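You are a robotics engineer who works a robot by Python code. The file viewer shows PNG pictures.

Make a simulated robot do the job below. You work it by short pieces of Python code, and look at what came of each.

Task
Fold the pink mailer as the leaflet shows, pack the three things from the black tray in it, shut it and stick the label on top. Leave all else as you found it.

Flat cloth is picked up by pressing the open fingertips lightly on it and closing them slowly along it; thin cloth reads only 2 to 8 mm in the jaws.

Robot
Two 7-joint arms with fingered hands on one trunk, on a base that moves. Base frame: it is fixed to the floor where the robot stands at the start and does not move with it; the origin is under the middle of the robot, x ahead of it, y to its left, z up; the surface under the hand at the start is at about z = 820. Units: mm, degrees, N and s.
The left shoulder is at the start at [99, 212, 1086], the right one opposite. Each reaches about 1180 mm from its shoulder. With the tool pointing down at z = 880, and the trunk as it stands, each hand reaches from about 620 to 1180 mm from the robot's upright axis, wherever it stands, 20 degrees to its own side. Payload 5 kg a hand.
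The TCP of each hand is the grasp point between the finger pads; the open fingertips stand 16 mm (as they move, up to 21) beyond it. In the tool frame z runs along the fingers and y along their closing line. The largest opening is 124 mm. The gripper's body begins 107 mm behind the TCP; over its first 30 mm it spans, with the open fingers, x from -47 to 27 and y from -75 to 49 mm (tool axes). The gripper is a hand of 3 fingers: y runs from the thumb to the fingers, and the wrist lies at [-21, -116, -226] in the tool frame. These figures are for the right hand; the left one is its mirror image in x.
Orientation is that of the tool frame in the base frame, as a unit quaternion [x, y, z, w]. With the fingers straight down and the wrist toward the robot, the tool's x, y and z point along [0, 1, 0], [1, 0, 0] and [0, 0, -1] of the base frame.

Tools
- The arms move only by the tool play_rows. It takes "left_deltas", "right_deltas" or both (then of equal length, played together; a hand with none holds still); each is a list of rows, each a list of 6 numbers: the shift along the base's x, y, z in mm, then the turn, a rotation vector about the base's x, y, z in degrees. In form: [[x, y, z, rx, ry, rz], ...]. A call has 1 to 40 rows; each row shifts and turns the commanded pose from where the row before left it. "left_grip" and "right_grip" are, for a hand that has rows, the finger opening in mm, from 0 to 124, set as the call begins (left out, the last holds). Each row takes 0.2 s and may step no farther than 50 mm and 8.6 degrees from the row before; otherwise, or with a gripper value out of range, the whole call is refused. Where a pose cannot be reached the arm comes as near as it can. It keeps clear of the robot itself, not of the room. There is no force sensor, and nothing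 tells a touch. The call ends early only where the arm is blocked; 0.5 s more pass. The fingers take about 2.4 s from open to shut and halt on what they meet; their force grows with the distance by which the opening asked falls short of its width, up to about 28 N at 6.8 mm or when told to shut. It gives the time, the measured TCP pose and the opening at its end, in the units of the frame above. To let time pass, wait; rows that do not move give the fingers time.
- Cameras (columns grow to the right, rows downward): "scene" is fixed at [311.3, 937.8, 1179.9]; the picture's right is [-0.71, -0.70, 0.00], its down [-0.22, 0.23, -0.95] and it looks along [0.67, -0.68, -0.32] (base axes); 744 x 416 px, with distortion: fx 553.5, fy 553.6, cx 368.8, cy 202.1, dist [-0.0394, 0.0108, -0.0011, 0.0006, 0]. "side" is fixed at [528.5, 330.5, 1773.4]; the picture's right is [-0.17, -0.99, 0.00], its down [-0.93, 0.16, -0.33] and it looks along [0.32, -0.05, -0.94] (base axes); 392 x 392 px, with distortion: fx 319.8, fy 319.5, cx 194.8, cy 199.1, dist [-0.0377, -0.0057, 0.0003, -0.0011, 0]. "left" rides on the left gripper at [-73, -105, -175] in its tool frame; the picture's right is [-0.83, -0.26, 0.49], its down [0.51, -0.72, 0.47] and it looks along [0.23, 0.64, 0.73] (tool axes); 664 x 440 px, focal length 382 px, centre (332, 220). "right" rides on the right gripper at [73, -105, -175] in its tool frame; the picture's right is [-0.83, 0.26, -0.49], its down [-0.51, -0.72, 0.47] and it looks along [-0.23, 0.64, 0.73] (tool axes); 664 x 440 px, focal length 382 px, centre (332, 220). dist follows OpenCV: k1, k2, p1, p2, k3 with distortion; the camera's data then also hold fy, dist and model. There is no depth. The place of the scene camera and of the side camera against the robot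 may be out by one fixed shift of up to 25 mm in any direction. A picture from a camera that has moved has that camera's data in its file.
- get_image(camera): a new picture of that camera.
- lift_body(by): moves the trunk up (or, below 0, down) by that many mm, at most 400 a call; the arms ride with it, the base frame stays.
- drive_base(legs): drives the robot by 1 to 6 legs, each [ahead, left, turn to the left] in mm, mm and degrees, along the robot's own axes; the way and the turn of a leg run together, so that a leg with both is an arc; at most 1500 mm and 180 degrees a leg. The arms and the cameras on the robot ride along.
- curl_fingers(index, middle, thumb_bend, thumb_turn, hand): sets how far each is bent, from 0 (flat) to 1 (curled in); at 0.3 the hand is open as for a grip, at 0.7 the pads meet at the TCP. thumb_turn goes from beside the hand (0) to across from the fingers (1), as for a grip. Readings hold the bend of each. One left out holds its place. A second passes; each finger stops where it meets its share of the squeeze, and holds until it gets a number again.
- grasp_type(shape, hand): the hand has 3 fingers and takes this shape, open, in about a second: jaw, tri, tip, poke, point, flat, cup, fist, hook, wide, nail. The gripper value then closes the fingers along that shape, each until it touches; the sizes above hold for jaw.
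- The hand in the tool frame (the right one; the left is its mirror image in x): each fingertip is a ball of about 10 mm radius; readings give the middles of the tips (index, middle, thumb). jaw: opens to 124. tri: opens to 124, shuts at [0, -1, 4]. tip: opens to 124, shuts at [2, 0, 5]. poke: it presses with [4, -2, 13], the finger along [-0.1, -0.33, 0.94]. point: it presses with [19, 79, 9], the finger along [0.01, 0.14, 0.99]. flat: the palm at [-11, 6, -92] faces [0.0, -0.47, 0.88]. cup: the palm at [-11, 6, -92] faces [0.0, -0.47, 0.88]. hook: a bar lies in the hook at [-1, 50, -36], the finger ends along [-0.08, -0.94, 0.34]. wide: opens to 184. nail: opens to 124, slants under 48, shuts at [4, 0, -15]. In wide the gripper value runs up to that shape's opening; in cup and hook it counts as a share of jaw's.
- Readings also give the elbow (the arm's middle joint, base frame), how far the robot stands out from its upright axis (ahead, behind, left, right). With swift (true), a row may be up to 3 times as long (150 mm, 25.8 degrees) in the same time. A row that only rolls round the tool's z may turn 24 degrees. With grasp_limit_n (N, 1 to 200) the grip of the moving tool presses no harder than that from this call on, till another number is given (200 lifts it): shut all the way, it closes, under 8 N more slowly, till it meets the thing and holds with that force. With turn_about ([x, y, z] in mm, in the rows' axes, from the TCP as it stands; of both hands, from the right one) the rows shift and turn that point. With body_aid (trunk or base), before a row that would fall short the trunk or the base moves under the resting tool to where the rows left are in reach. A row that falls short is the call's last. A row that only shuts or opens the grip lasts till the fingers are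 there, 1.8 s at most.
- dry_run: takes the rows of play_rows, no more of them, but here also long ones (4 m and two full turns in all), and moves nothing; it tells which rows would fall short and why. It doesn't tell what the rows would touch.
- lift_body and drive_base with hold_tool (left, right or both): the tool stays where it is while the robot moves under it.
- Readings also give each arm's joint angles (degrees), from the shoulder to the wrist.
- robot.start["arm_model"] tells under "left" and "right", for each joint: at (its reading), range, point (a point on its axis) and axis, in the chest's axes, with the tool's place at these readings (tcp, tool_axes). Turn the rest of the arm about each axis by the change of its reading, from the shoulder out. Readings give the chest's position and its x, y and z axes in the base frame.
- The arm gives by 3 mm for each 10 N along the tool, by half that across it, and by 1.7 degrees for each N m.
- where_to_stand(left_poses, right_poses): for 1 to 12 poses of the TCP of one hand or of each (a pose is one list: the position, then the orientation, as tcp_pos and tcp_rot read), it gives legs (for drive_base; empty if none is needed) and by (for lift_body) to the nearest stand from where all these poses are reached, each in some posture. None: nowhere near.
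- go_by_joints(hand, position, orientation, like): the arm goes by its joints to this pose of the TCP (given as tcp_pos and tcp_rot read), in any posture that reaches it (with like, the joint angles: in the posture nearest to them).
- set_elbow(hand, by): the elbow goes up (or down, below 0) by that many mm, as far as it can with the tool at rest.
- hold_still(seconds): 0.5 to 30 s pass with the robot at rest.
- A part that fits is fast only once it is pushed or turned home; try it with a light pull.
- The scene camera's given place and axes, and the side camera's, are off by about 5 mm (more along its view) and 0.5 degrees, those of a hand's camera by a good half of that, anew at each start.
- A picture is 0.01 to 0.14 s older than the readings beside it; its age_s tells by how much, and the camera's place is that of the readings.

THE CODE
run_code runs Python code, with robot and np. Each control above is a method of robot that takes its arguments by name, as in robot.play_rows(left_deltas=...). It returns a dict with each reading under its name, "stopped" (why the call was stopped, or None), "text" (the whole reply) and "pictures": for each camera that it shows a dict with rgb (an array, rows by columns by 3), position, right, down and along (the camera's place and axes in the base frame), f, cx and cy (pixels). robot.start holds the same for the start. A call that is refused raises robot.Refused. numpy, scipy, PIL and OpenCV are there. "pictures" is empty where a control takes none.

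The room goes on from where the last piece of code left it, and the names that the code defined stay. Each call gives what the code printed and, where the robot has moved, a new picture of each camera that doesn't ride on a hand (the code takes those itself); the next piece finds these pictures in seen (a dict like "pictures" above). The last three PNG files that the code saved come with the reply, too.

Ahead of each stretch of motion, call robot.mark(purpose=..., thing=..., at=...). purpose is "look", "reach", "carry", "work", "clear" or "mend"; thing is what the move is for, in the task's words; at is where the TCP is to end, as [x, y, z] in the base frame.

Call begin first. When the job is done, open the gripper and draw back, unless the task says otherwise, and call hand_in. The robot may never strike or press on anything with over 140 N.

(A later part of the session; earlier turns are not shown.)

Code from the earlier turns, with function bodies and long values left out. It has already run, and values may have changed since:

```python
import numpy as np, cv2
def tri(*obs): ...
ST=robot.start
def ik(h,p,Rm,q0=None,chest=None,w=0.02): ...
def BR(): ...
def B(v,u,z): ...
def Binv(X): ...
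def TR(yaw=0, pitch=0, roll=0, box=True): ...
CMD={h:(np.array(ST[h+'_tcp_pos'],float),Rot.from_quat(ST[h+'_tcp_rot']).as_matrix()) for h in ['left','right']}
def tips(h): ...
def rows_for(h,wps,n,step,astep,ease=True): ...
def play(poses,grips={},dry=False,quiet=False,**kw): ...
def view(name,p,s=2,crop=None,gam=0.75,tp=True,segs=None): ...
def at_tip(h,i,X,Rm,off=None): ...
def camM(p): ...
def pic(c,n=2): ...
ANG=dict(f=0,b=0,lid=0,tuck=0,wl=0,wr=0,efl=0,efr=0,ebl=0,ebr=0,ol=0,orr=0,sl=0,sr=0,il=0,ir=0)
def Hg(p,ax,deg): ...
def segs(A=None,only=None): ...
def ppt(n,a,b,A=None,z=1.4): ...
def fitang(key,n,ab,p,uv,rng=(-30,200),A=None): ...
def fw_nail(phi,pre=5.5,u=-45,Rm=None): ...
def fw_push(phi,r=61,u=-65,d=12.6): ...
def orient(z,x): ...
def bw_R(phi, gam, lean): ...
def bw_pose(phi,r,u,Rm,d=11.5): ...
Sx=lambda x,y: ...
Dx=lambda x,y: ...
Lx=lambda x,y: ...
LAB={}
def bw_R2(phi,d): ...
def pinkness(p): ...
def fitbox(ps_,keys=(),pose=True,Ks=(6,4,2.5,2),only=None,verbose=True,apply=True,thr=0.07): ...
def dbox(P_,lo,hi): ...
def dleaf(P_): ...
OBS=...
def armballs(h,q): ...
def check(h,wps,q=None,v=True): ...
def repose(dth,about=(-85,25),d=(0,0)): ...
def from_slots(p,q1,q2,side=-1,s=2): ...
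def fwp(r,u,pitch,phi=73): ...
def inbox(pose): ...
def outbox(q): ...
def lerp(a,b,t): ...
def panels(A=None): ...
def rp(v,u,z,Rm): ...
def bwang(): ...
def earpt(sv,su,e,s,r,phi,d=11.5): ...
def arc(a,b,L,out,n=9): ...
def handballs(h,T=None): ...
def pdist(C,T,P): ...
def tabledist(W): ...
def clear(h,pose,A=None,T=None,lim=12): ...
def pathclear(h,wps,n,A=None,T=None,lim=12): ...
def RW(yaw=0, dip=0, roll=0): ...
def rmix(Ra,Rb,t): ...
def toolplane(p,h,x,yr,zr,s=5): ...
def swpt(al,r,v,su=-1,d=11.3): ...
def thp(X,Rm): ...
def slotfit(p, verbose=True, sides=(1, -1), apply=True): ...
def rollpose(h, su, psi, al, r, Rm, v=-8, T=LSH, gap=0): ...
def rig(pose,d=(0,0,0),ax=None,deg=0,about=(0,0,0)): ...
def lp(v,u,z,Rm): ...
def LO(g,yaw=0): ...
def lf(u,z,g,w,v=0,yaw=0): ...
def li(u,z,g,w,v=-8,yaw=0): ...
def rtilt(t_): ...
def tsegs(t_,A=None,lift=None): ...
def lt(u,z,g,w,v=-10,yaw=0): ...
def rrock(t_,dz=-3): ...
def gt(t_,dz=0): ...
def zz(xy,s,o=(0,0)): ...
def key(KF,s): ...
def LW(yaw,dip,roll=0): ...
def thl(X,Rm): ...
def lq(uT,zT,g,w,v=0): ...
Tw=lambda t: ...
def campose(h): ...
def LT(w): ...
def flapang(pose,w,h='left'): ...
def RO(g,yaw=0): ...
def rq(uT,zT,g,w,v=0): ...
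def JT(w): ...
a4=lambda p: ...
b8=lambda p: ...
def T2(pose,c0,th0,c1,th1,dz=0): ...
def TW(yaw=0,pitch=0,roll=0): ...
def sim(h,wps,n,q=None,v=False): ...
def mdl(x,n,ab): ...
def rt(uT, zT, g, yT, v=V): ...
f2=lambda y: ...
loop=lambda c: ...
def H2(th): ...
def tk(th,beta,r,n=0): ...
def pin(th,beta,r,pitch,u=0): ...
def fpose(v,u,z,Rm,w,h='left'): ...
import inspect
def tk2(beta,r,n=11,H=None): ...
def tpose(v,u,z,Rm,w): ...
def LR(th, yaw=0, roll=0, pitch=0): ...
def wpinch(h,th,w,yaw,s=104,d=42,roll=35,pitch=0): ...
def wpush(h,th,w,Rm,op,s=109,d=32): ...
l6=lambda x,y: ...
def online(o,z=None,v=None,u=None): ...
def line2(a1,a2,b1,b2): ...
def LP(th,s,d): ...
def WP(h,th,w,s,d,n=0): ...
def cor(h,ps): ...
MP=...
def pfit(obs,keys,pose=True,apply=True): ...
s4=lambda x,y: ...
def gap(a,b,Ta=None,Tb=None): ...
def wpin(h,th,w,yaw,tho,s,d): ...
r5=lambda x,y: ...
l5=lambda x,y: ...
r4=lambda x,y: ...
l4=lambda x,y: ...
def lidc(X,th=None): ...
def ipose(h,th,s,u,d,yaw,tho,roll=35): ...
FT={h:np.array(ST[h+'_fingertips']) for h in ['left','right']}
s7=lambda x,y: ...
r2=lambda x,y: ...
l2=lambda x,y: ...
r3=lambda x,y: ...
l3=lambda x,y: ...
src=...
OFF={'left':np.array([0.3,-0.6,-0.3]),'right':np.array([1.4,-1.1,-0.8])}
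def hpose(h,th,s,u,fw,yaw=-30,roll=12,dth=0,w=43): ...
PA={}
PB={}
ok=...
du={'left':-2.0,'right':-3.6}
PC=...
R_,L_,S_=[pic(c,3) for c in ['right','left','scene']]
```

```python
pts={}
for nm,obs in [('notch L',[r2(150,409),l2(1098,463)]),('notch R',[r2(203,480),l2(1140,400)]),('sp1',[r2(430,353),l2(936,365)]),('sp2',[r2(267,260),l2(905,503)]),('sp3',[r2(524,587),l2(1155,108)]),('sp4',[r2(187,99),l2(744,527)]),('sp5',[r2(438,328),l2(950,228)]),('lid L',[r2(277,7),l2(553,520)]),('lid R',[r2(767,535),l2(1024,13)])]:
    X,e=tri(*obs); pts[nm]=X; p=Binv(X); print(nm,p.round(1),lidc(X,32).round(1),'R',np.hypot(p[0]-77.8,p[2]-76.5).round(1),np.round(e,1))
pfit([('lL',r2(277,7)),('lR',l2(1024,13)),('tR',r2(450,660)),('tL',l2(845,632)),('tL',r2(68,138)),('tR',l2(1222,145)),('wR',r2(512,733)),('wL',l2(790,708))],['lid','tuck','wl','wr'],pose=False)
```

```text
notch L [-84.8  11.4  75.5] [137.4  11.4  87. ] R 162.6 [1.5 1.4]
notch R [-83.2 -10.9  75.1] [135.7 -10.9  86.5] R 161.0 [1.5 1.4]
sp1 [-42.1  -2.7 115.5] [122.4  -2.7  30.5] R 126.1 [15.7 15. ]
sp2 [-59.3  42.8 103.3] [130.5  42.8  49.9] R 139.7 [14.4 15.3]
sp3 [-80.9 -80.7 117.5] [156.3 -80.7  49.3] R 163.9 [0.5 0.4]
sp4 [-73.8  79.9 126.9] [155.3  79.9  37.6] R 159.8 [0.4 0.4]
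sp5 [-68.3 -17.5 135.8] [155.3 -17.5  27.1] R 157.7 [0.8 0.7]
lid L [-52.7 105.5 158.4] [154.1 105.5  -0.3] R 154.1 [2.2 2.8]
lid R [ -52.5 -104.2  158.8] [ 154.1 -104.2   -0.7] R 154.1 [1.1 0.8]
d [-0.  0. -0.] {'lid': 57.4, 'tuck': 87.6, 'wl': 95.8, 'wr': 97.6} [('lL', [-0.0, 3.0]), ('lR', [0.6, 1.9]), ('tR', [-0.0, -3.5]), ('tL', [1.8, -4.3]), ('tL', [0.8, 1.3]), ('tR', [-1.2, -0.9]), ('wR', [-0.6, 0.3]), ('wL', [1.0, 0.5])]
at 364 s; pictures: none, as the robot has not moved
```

```python
ANG.update(lid=57.6,tuck=88)
src2=src.replace('303.5','307').replace('372','375').replace('352','356'); exec(src2)
def gpose(th,s,u,d,pitch,yaw=0,roll=0,w=43,h='right'):
    Rm=TR(yaw,pitch,roll); P=LP(th,s,d); return cor(h,(B(P[0],u,P[1])-Rm@[0,-10-w/2,4.5],Rm))
OFF['right']=np.array([2.2,-1.3,-0.4])
th=32.4
wps=[hpose('right',th,112,128,28,dth=16,yaw=-28),gpose(th,150,-134,16,34,18,10),gpose(th,186,-112,14,26,10,5),gpose(th,184,-55,26,22,4,0),gpose(th,172,-38,35,21,2,0)]
PD=rows_for('right',wps,8,40,7.5)+[gpose(th,163,-36,38,21,1),gpose(th,155.5,-35,38.5,21,0)]
lout=(CMD['left'][0]+BR()@[0,8,0],CMD['left'][1]); LD=[lout]*len(PD)
for k,ps in enumerate(PD):
    T=ps[0]+JT(43)@ps[1].T; print(k,Binv(ps[0]).round(),lidc(T[2]).round(),lidc(T[0]).round(),clear('right',ps,{'wr':89},JT(43),10),gap(lout,ps,JT(43),JT(43)))
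PE=[gpose(t,s_,-35,d,p) for t,s_,d,p in [(28.5,156,36,22.5),(24.5,156.5,33.5,22.5),(20.5,158,30,21.5),(14,168,16.5,13.5),(7,176,3,8),(2,179,-5,5.8),(-1.5,180,-9,5)]]
for ps,t in zip(PE,[28.5,24.5,20.5,14,7,2,-1.5]):
    T=ps[0]+OFF['right']+JT(43)@ps[1].T; print(t,Binv(T[2]).round(),lidc(T[0],t).round(1),clear('right',ps,{'lid':90-t,'wr':89,'wl':89,'tuck':105 if t>20 else 95},JT(43),10))
check('right',PD[1::3]+PE[::3])
play({'left':LD,'right':PD},dry=True)
```

```text
0 [ -16. -109.  133.] [ 113. -123.   31.] [101. -86. -19.] {'lid': ('ix8', 8), 'wr': ('th8', 5)} ('ix5', 'ix5', 140)
1 [ -22. -118.  145.] [ 126. -128.   25.] [110. -97. -28.] {} ('ix5', 'ix6', 154)
2 [ -29. -123.  155.] [ 139. -131.   21.] [ 121. -106.  -34.] {} ('ix5', 'ix8', 164)
3 [ -38. -127.  166.] [ 154. -131.   17.] [ 132. -113.  -40.] {} ('ix5', 'ix8', 171)
4 [ -56. -113.  178.] [ 178. -116.   15.] [ 150. -100.  -39.] {} ('ix4', 'ix8', 158)
5 [-64. -83. 177.] [187. -85.  20.] [154. -71. -32.] {} ('ix4', 'ix7', 129)
6 [-65. -49. 167.] [184. -51.  28.] [148. -39. -23.] {} ('ix4', 'ix6', 96)
7 [-60. -35. 155.] [174. -36.  36.] [137. -26. -15.] {'lid': ('ix8', 4), 'tuck': ('th8', 9)} ('ix4', 'ix6', 82)
8 [-54. -34. 148.] [165. -34.  39.] [128. -25. -12.] {'lid': ('ix8', 1), 'tuck': ('th8', -1)} ('ix4', 'ix5', 80)
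9 [-48. -33. 143.] [157. -33.  39.] [120. -25. -11.] {'lid': ('ix8', 1), 'tuck': ('th8', -8)} ('ix4', 'ix5', 80)
28.5 [-76. -35. 119.] [116.4 -26.5 -13. ] {'lid': ('ix8', 2), 'tuck': ('th8', 3)}
24.5 [-79. -35. 111.] [113.5 -26.5 -12.6] {'lid': ('ix8', 1), 'tuck': ('th8', 3)}
20.5 [-81. -35. 104.] [111.2 -26.5 -12.2] {'lid': ('ix8', 1), 'tuck': ('th8', 4)}
14 [-89. -35. 101.] [112.1 -26.5 -12.6] {'lid': ('ix8', 2), 'tuck': ('th8', 7)}
7 [-97. -35.  95.] [115.1 -26.5 -13.3] {'lid': ('ix8', 3)}
2 [-101.  -35.   88.] [116.6 -26.5 -13.6] {'lid': ('ix8', 3)}
-1.5 [-102.  -35.   81.] [117.1 -26.5 -12.8] {'f': ('th8', 9), 'lid': ('ix8', 3)}
[ -22. -118.  145.] [ 30.  40. -28. 130.  19. -42.  21.] err 0.0 elb [ 147. -507.  942.] {}
[ -56. -113.  178.] [ 30.  32. -25. 138.  13. -66.  33.] err 0.0 elb [ 155. -456.  908.] {}
[-60. -35. 155.] [ 36.  18. -39. 135.  -8. -87.  35.] err 0.0 elb [ 202. -336.  869.] {}
[-51. -33. 136.] [ 34.  17. -40. 133. -13. -84.  37.] err 0.0 elb [ 190. -334.  865.] {}
[-62. -33. 113.] [ 36.  16. -38. 131.  -6. -91.  35.] err 0.0 elb [ 200. -322.  865.] {}
[-73. -33.  88.] [ 36.  14. -37. 129.  -1. -97.  34.] err 0.0 elb [ 206. -312.  865.] {}
every row is in reach
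left fingertips at the last pose, as now bent (base frame): [[631.0, 123.0, 955.0], [639.0, 145.0, 960.0], [590.0, 158.0, 917.0]]
right fingertips at the last pose, as now bent (base frame): [[626.0, 13.0, 969.0], [628.0, -11.0, 970.0], [567.0, -1.0, 947.0]]
at 364 s; pictures: scene, side
```

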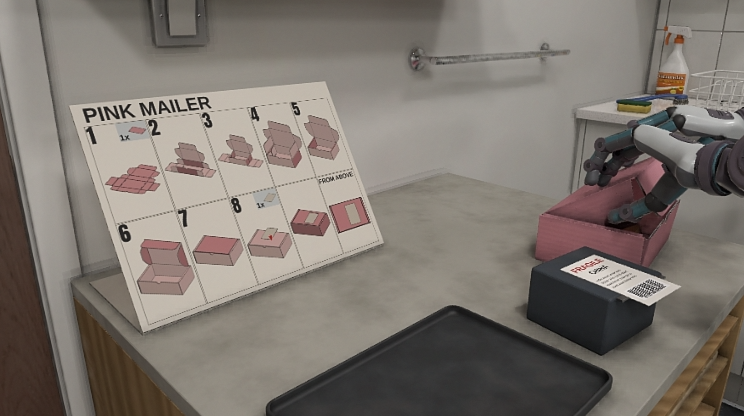

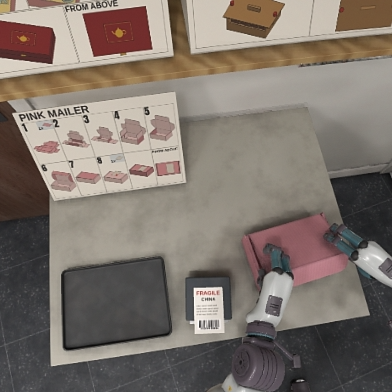

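```python
th=31.7; ANG['lid']=90-th
wps=[hpose('right',th,112,128,28,dth=16,yaw=-28),gpose(th,150,-134,16,34,18,10),gpose(th,186,-112,14,26,10,5),gpose(th,184,-55,26,22,4,0),gpose(th,172,-38,35,21,2,0)]
PD=rows_for('right',wps,8,40,7.5)+[gpose(th,163,-36,38,21,1),gpose(th,154.5,-35,39,21,0)]
robot.mark(purpose='work',thing='tuck flap of the pink mailer',at=PD[-1][0].tolist())
play({'left':[lout]*len(PD),'right':PD})
ANG.update(tuck=104,wl=89,wr=89)
for h in FT: print(h,[lidc(t).round(1).tolist() for t in tips(h)])
R_,L_,S_=[pic(c,3) for c in ['right','left','scene']]
view('a.png',R_,2,segs=segs(only=['lid','tuck','f','or'])); view('c.png',L_,2,segs=segs(only=['lid','tuck','f','ol'])); view('b.png',S_,7,crop=(520,115,695,285),tp=True,gam=0.7,segs=segs(only=['lid','tuck','ol','f']))
```

```text
t 366.6
left box [-17.4 105.  121.7] err [ 0.1 -1.2  0. ] [-0.2  0.2 -0.2] w 42.4 tips [[-0.7, 81.3, 135.1], [12.0, 102.8, 140.8], [-34.5, 120.3, 98.4]] elb [48.4, 483.8, 911.3] q [15.0, 36.0, -18.0, 133.0, 6.0, -37.0, 15.0]
right box [-47.  -36.9 140. ] err [ 1.3 -3.5 -0.4] [-0.1 -0.1  0.2] w 43.9 tips [[-16.1, -28.9, 146.2], [-16.4, -53.1, 147.8], [-76.7, -38.7, 124.5]] elb [200.5, -332.7, 869.1] q [36.0, 18.0, -39.0, 133.0, -10.0, -86.0, 36.0]
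left [[97.6, 81.3, -8.6], [89.7, 102.8, -20.1], [107.0, 120.3, 40.4]]
right [[116.6, -28.9, -9.9], [117.7, -53.1, -11.2], [156.6, -38.7, 40.3]]
at 367 s; pictures: scene, side, a.png, c.png, b.png
```

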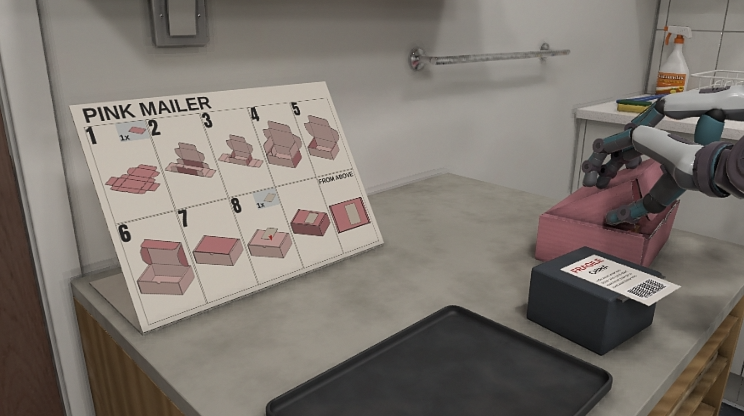

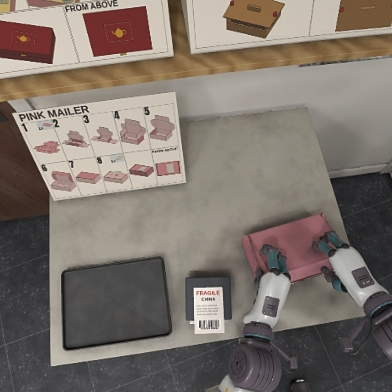

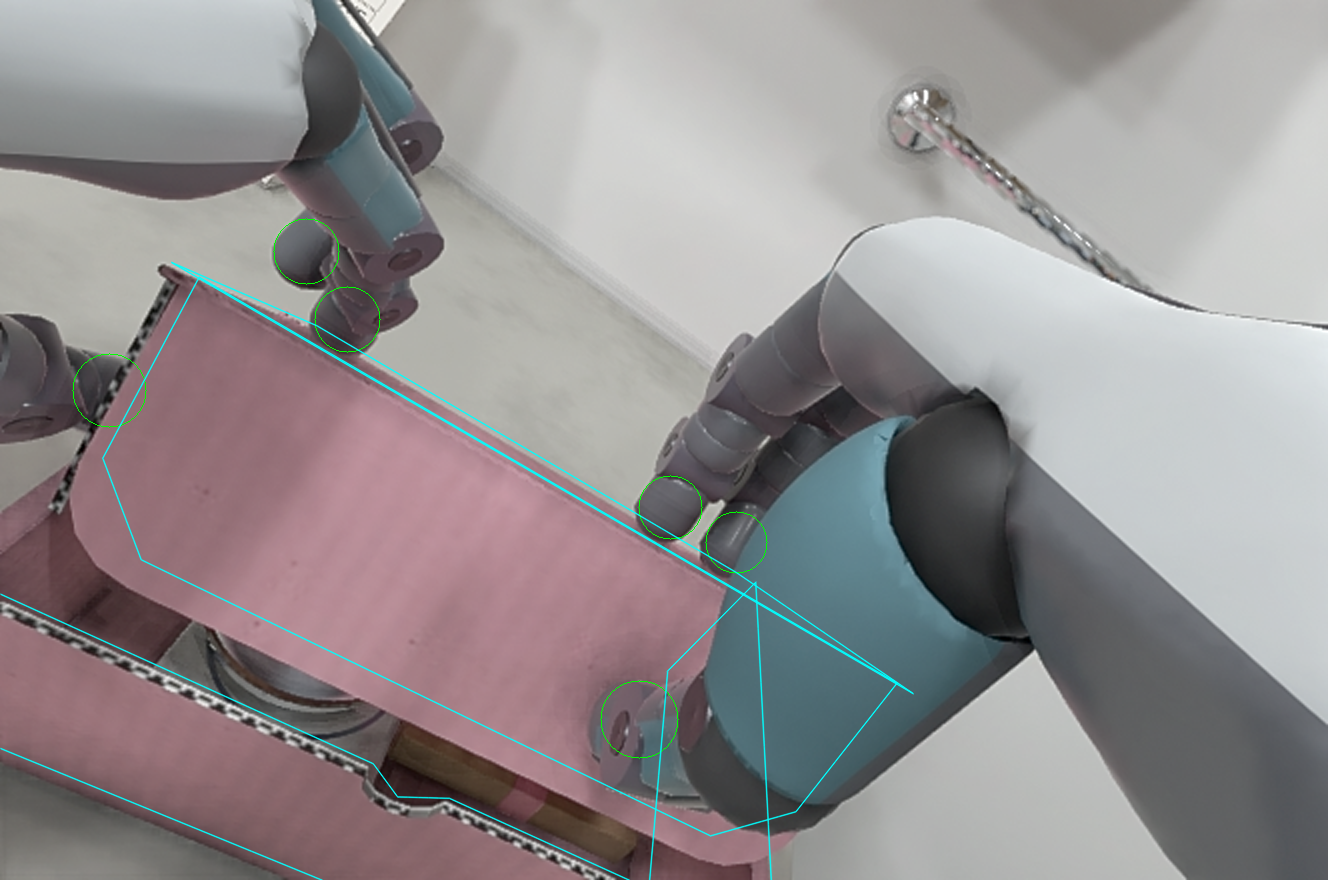

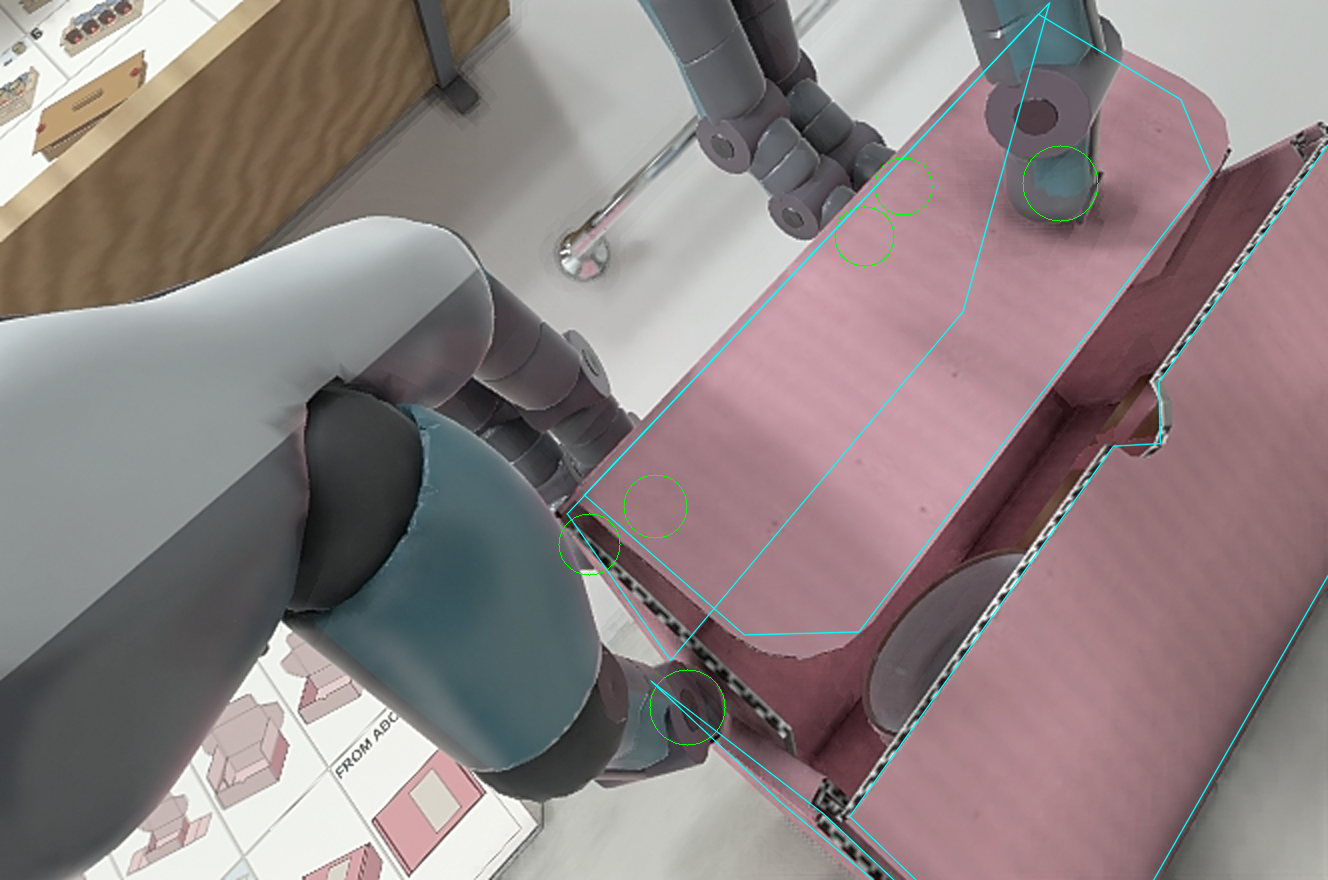

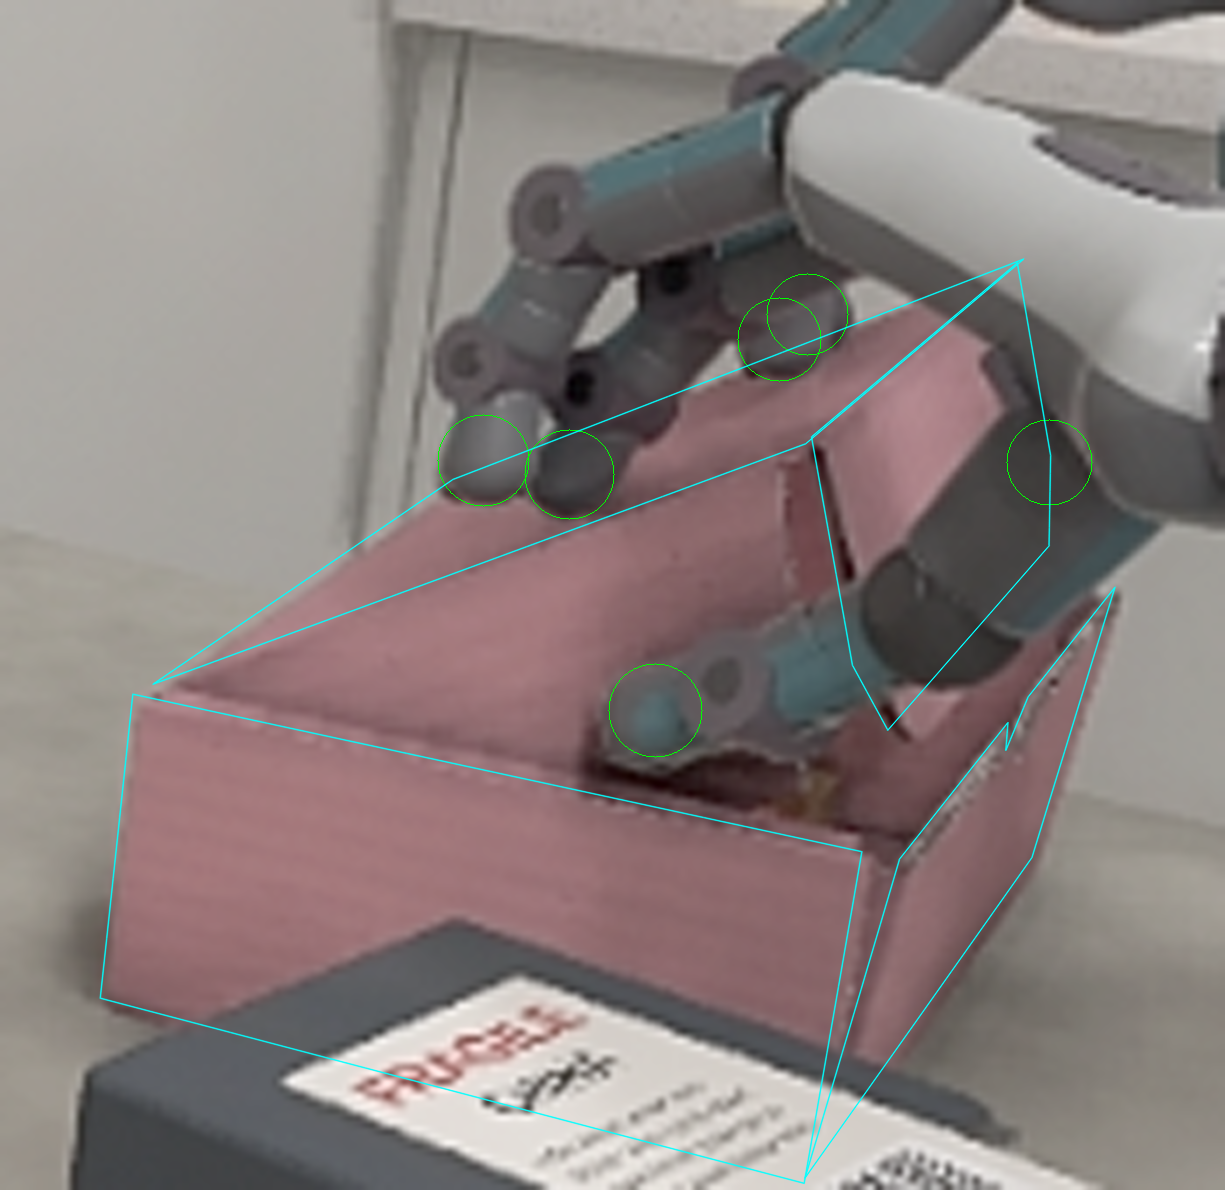

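```python
Q=[]
for nm,obs in [('notch L',[r2(367,771),l2(1118,447)]),('notch R',[r2(445,804),l2(1156,380)]),('spA',[r2(204,491),l2(774,524)]),('spB',[r2(256,623),l2(923,510)]),('spC',[r2(413,641),l2(955,374)]),('lid L',[r2(165,272),l2(562,513)]),('wing L',[r2(56,510),l2(788,730)])]:
    X,e=tri(*obs); p=Binv(X); Q.append(lidc(X)); print(nm,p.round(1),lidc(X).round(1),'R',np.hypot(p[0]-77.8,p[2]-76.5).round(1),np.round(e,1))
print(LAB)
```

```text
notch L [-87.3  11.7  76. ] [140.2  11.7  87.2] R 165.1 [0.6 0.7]
notch R [-87.3  -9.8  77.6] [141.   -9.8  85.8] R 165.1 [1.6 1.9]
spA [-71.9  78.4 121.9] [151.3  78.4  40. ] R 156.5 [3. 3.]
spB [-80.1  53.9 100.1] [146.8  53.9  62.9] R 159.7 [2.7 2.9]
spC [-75.1  20.4 112.7] [149.1  20.4  49.6] R 157.2 [2.5 2.7]
lid L [-56.1 107.5 157.3] [156.4 107.5   1.6] R 156.4 [3.5 3. ]
wing L [-65.8 109.   87. ] [127.7 109.   66.6] R 144.0 [2.6 2.8]
{'FL': array([585.11, 334.94, 894.9 ]), 'FR': array([573.55, 259.68, 895.68]), 'NR': array([461.25, 276.9 , 895.06]), 'bFR': array([596.81, 234.52, 893.44]), 'bFL': array([613.6 , 350.85, 892.93])}
at 367 s; pictures: none, as the robot has not moved
```

```python
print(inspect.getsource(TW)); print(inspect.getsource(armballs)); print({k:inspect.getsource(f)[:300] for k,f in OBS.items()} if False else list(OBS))
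NLc=LAB['NR']+LAB['FL']-LAB['FR']; la=(LAB['FR']-LAB['NR']); la[2]=0; la/=np.linalg.norm(la); lyaw=np.degrees(np.arctan2(la[1],la[0])); LN=(NLc+LAB['NR'])/2; print(LN,la,lyaw)
for pit in (55,65,75,85):
    for roll in (0,):
        Rm=TW(lyaw,pit,roll); p=LN+la*12-Rm@[0,0,4.5]
        q,e,pts=ik('left',p-la*45,Rm,np.array(ST['left_joint angles'],float)); print(pit,'pre',q.round(),round(e,1),pts[3].round())
        check('left',[(p,Rm)],q)
print(ST['chest_pos'] if 'chest_pos' in ST else [k for k in ST])
```

```text
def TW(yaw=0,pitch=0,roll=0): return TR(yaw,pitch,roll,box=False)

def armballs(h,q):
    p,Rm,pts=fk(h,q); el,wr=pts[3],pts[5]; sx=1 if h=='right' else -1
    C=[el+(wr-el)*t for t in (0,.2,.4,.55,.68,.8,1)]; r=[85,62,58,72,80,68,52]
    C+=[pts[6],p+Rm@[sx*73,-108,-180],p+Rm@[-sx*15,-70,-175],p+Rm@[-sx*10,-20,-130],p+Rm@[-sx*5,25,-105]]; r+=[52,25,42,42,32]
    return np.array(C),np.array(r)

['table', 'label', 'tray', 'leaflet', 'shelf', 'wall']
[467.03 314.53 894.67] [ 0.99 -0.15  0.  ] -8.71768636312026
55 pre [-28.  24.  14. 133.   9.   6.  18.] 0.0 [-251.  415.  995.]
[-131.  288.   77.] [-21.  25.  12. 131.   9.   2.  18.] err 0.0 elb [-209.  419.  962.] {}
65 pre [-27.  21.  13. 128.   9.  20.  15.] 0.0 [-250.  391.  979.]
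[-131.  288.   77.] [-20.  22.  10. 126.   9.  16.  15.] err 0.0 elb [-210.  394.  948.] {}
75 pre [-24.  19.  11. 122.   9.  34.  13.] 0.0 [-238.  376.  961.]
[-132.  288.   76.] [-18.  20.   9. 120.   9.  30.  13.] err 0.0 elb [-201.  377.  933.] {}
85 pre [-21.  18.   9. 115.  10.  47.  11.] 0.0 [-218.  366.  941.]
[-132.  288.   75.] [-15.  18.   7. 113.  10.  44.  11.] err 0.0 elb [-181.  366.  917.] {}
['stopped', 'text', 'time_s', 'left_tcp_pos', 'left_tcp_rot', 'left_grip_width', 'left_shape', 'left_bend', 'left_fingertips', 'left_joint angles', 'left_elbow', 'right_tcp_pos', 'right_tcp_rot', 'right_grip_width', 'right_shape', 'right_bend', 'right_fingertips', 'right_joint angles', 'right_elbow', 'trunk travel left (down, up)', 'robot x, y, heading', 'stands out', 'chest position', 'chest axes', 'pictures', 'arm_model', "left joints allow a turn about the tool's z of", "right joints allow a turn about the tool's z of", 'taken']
at 367 s; pictures: none, as the robot has not moved
```

```python
OFF['right']=np.array([1.6,-2.6,-0.4])
PE=[gpose(t,s_,-37,d,p) for t,s_,d,p in [(31,151.3,39,21.5),(27.5,151.5,37.5,23),(23.5,152.3,34.5,23.5),(20,153,31.5,23.5)]]
for ps,t in zip(PE,[31,27.5,23.5,20]):
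    T=ps[0]+OFF['right']+np.array(ST['right_fingertips'])@ps[1].T; print(t,Binv(T[2]).round(),lidc(T[2],t).round(1),lidc(T[0],t).round(1))
c0=CMD['left']; lw1=(c0[0]+BR()@[-22,38,42],TW(-21,52,-7))
LE=[c0]+rows_for('left',[lw1],3,40,7.5)
for a,b in zip(LE,PE): print(Binv(a[0]).round(),clear('left',a,None,None,12),gap(a,b))
check('left',LE[-1:])
robot.mark(purpose='work',thing='lid of the pink mailer',at=PE[-1][0].tolist())
play({'left':LE,'right':PE})
ANG.update(lid=70,tuck=104)
for h in ['right']: print(h,[lidc(t).round(1).tolist() for t in tips(h)])
R_,L_,S_=[pic(c,3) for c in ['right','left','scene']]
view('a.png',R_,2); view('c.png',L_,2); view('b.png',S_,7,crop=(520,115,695,285),tp=True,gam=0.7,segs=segs(only=['lid','tuck','ol','f']))
```

```text
31 [-74. -39. 121.] [152.9 -38.6  39.9] [112.6 -29.1 -10.2]
27.5 [-76. -39. 113.] [153.1 -38.6  38.4] [111.1 -29.1 -10.3]
23.5 [-77. -39. 106.] [154.  -38.6  35.3] [109.  -29.1 -10.7]
20 [-79. -39.  99.] [154.7 -38.6  32.2] [107.  -29.1 -11. ]
[-17. 106. 122.] {'lid': ('ix8', -2), 'wl': ('th8', 3), 'ol': ('th8', 11), 'il': ('th8', 12)} ('ix4', 'ix4', 81)
[-25. 119. 136.] {'lid': ('ix8', 9), 'wl': ('ix8', 11)} ('cam', 'cam', 82)
[-32. 132. 150.] {} ('cam', 'cam', 88)
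[-39. 144. 164.] {} ('cam', 'cam', 98)
[-39. 144. 164.] [  4.  34.  -5. 134.  14. -21.  24.] err 0.0 elb [-28. 476. 915.] {}
t 368.0
left box [-39.  143.  162.1] err [ 0.4 -1.2 -1.6] [ 0.1 -0.   0. ] w 43.5 tips [[-20.5, 126.8, 184.0], [-10.0, 149.3, 181.0], [-56.0, 147.6, 134.5]] elb [-26.1, 475.9, 918.7] q [4.0, 34.0, -5.0, 134.0, 13.0, -20.0, 25.0]
right box [-49.8 -36.7 117.6] err [ 1.1 -2.5  1.3] [-0.4 -0.2  0.2] w 44.8 tips [[-19.2, -28.6, 125.2], [-18.7, -51.7, 125.8], [-80.5, -36.7, 101.3]] elb [176.0, -341.2, 862.7] q [33.0, 19.0, -40.0, 132.0, -14.0, -80.0, 38.0]
right [[107.8, -28.6, -12.6], [107.5, -51.7, -13.3], [157.2, -36.7, 30.8]]
at 368 s; pictures: scene, side, a.png, c.png, b.png
```

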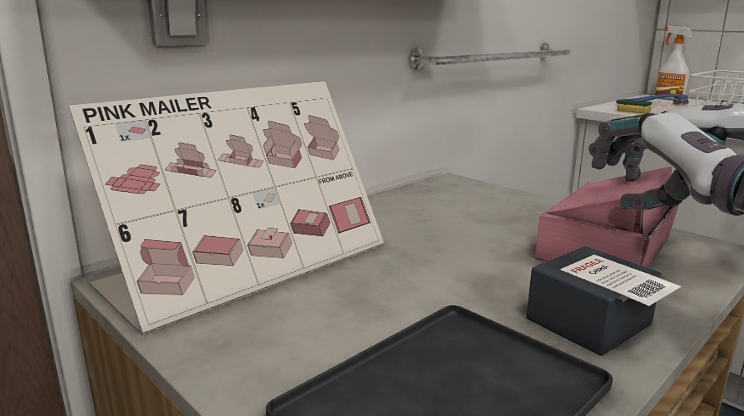

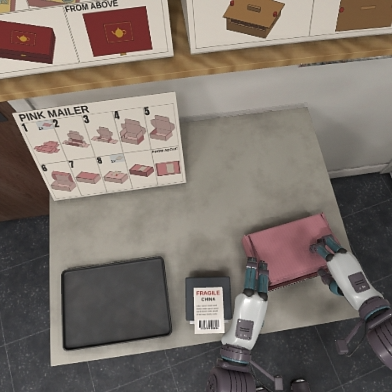

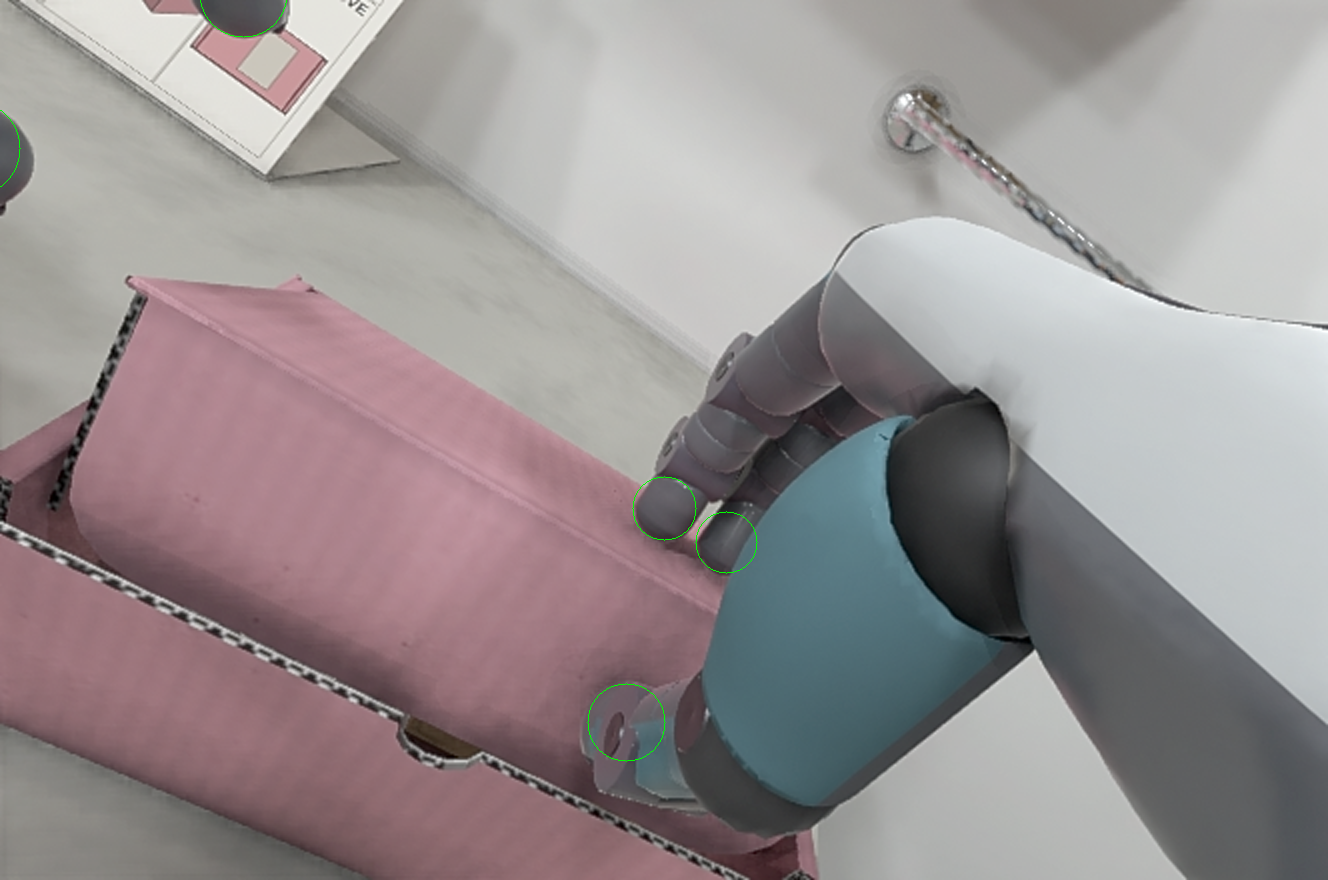

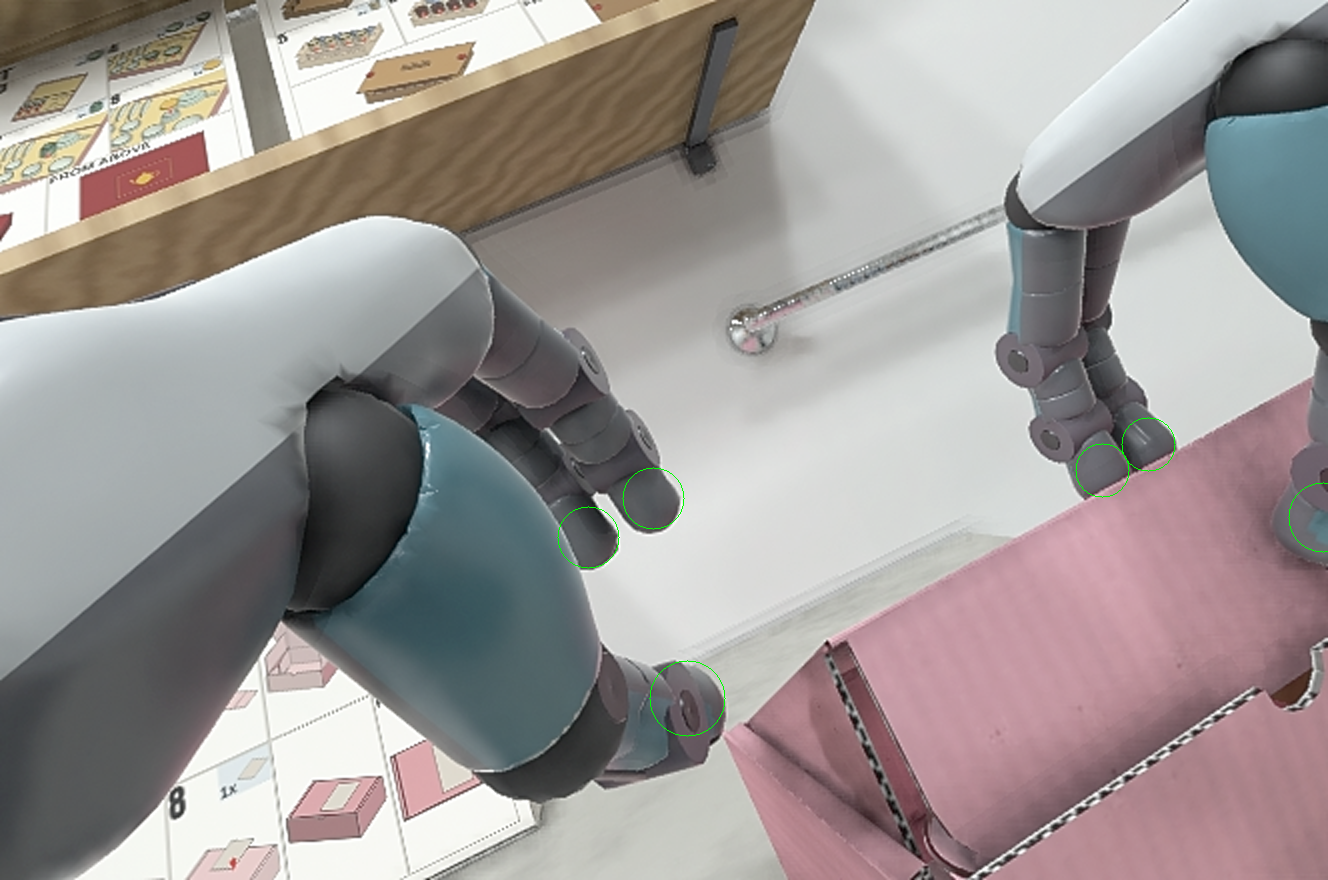

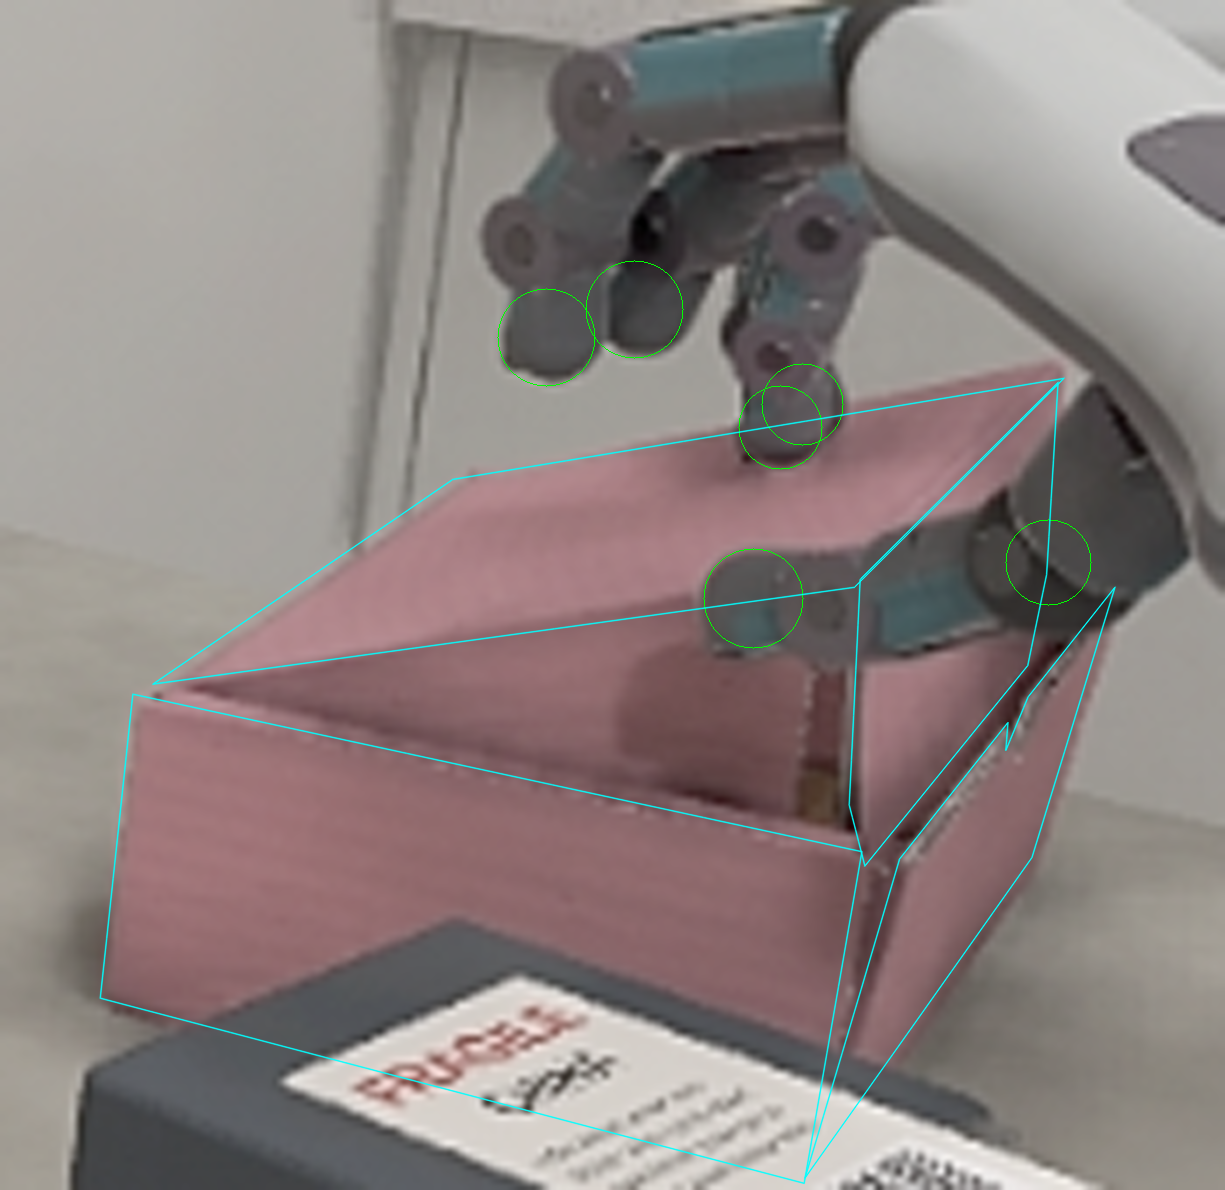

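```python
PF=[gpose(t,s_,-37,d,p) for t,s_,d,p in [(17,156,27.5,22.5),(12.5,166,17,15.5),(7,175,5,9),(2,179,-4,6),(-1.2,180,-8,5)]]
for ps,t in zip(PF,[17,12.5,7,2,-1.2]):
    T=ps[0]+OFF['right']+JT(43)@ps[1].T; print(t,Binv(T[2]).round(),lidc(T[0],t).round(1),Binv(T[0]).round(1),clear('right',ps,{'lid':90-t,'tuck':92},JT(43),10))
up=lambda ps,dz:(ps[0]+[0,0,dz],ps[1])
RF=PF+[PF[-1],up(PF[-1],6),up(PF[-1],16),up(PF[-1],24)]
RLb=TW(lyaw,72); gp=LN+la*12-RLb@[0,0,4.5]; pre=(gp-la*50+[0,0,3],RLb)
LF=rows_for('left',[(np.array([490,255,975.]),TW(-15,60,-3)),(np.array([432,305,940.]),TW(-10,68)),pre],9,40,7.5)
for a in LF:
    C,r_,nm=handballs('left'); W=a[0]+C@a[1].T; print(a[0].round(),{k:(int((f(W)-r_).min()),nm[int((f(W)-r_).argmin())]) for k,f in OBS.items() if (f(W)-r_).min()<45})
print(sim('left',[(np.array([490,255,975.]),TW(-15,60,-3)),(np.array([432,305,940.]),TW(-10,68)),pre],9))
print(ST['stands out']); play({'left':LF,'right':RF},dry=True)
```

```text
17 [-79. -37.  96.] [107.4 -28.5 -12.6] [-21.2 -28.5 119.9] {'f': ('th8', 10), 'lid': ('ix8', 2), 'tuck': ('th8', -6)}
12.5 [-88. -37.  96.] [110.4 -28.5 -12.6] [-27.2 -28.5 112.7] {'f': ('th8', 10), 'lid': ('ix8', 2), 'tuck': ('th8', 4)}
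7 [-97. -37.  93.] [114.4 -28.5 -12.4] [-34.3 -28.5 102.7] {'lid': ('ix8', 2)}
2 [-101.  -37.   87.] [116.6 -28.5 -12.8] [-38.3 -28.5  93.3] {'f': ('th8', 10), 'lid': ('ix8', 3)}
-1.2 [-102.  -37.   81.] [117.1 -28.5 -12.2] [-39.6 -28.5  86.2] {'f': ('th8', 8), 'lid': ('ix8', 2)}
[568. 193. 982.] {}
[544. 212. 980.] {}
[519. 232. 978.] {'label': (39, 'th7')}
[495. 251. 975.] {'label': (36, 'th7')}
[473. 270. 965.] {'label': (27, 'th8')}
[451. 289. 951.] {'label': (20, 'th8')}
[431. 306. 937.] {'label': (28, 'th8')}
[427. 316. 912.] {'label': (29, 'th8')}
[425. 321. 899.] {'table': (37, 'th7'), 'label': (24, 'md8')}
(array([-25.,  18.,  13., 124.,   5.,  30.,  17.]), array([-249.,  367.,  966.]), 8)
[654.0, 260.0, 568.0, 432.0]
every row is in reach
left fingertips at the last pose, as now bent (base frame): [[439.0, 309.0, 926.0], [443.0, 334.0, 926.0], [420.0, 321.0, 866.0]]
right fingertips at the last pose, as now bent (base frame): [[602.0, 10.0, 930.0], [606.0, -13.0, 930.0], [538.0, -5.0, 926.0]]
at 368 s; pictures: scene, side
```

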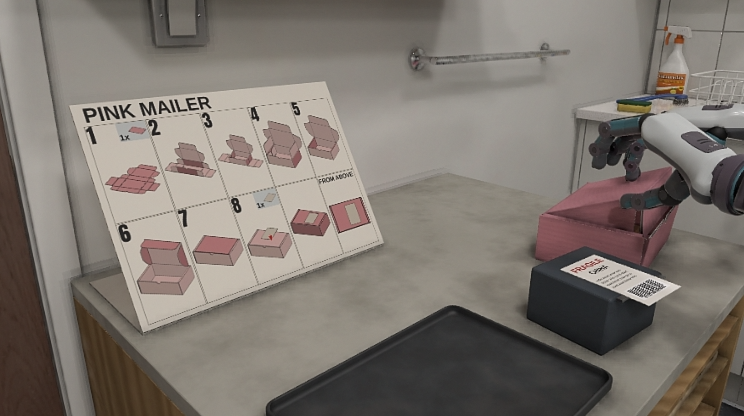

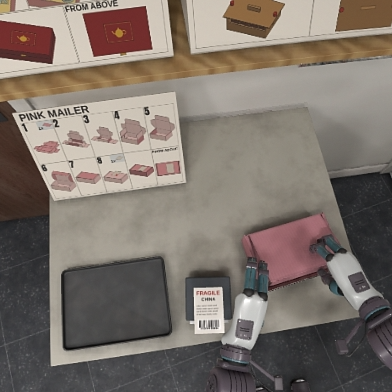

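```python
RF=PF+[PF[-1]]*4
robot.mark(purpose='work',thing='lid of the pink mailer',at=PF[-1][0].tolist())
play({'left':LF,'right':RF})
ANG.update(lid=90,tuck=90)
R_,L_,S_=[pic(c,3) for c in ['right','left','scene']]
lab4=[LAB['FL'],LAB['FR'],LAB['NR'],NLc]
view('a.png',R_,2); view('c.png',L_,2,segs=[(lab4[i],lab4[(i+1)%4]) for i in range(4)]); view('b.png',S_,6,crop=(520,135,730,340),tp=True,gam=0.7,segs=segs(only=['lid','ol','f']))
```

```text
t 370.3
left box [-178.4  301.1   79.4] err [ 1.6 -0.1  0.3] [-0.1 -0.3 -0. ] w 43.5 tips [[-166.0, 288.9, 107.4], [-160.4, 313.3, 107.0], [-184.7, 302.4, 47.3]] elb [-247.0, 366.6, 964.5] q [-25.0, 18.0, 13.0, 124.0, 5.0, 30.0, 18.0]
right box [-71.1 -36.2  90.2] err [ 1.5 -1.9  1.8] [-0.  -0.3  0.2] w 42.7 tips [[-41.1, -27.2, 88.3], [-39.7, -50.5, 89.5], [-103.0, -35.5, 83.0]] elb [208.8, -317.1, 864.4] q [36.0, 15.0, -37.0, 129.0, -1.0, -97.0, 34.0]
at 370 s; pictures: scene, side, a.png, c.png, b.png
```

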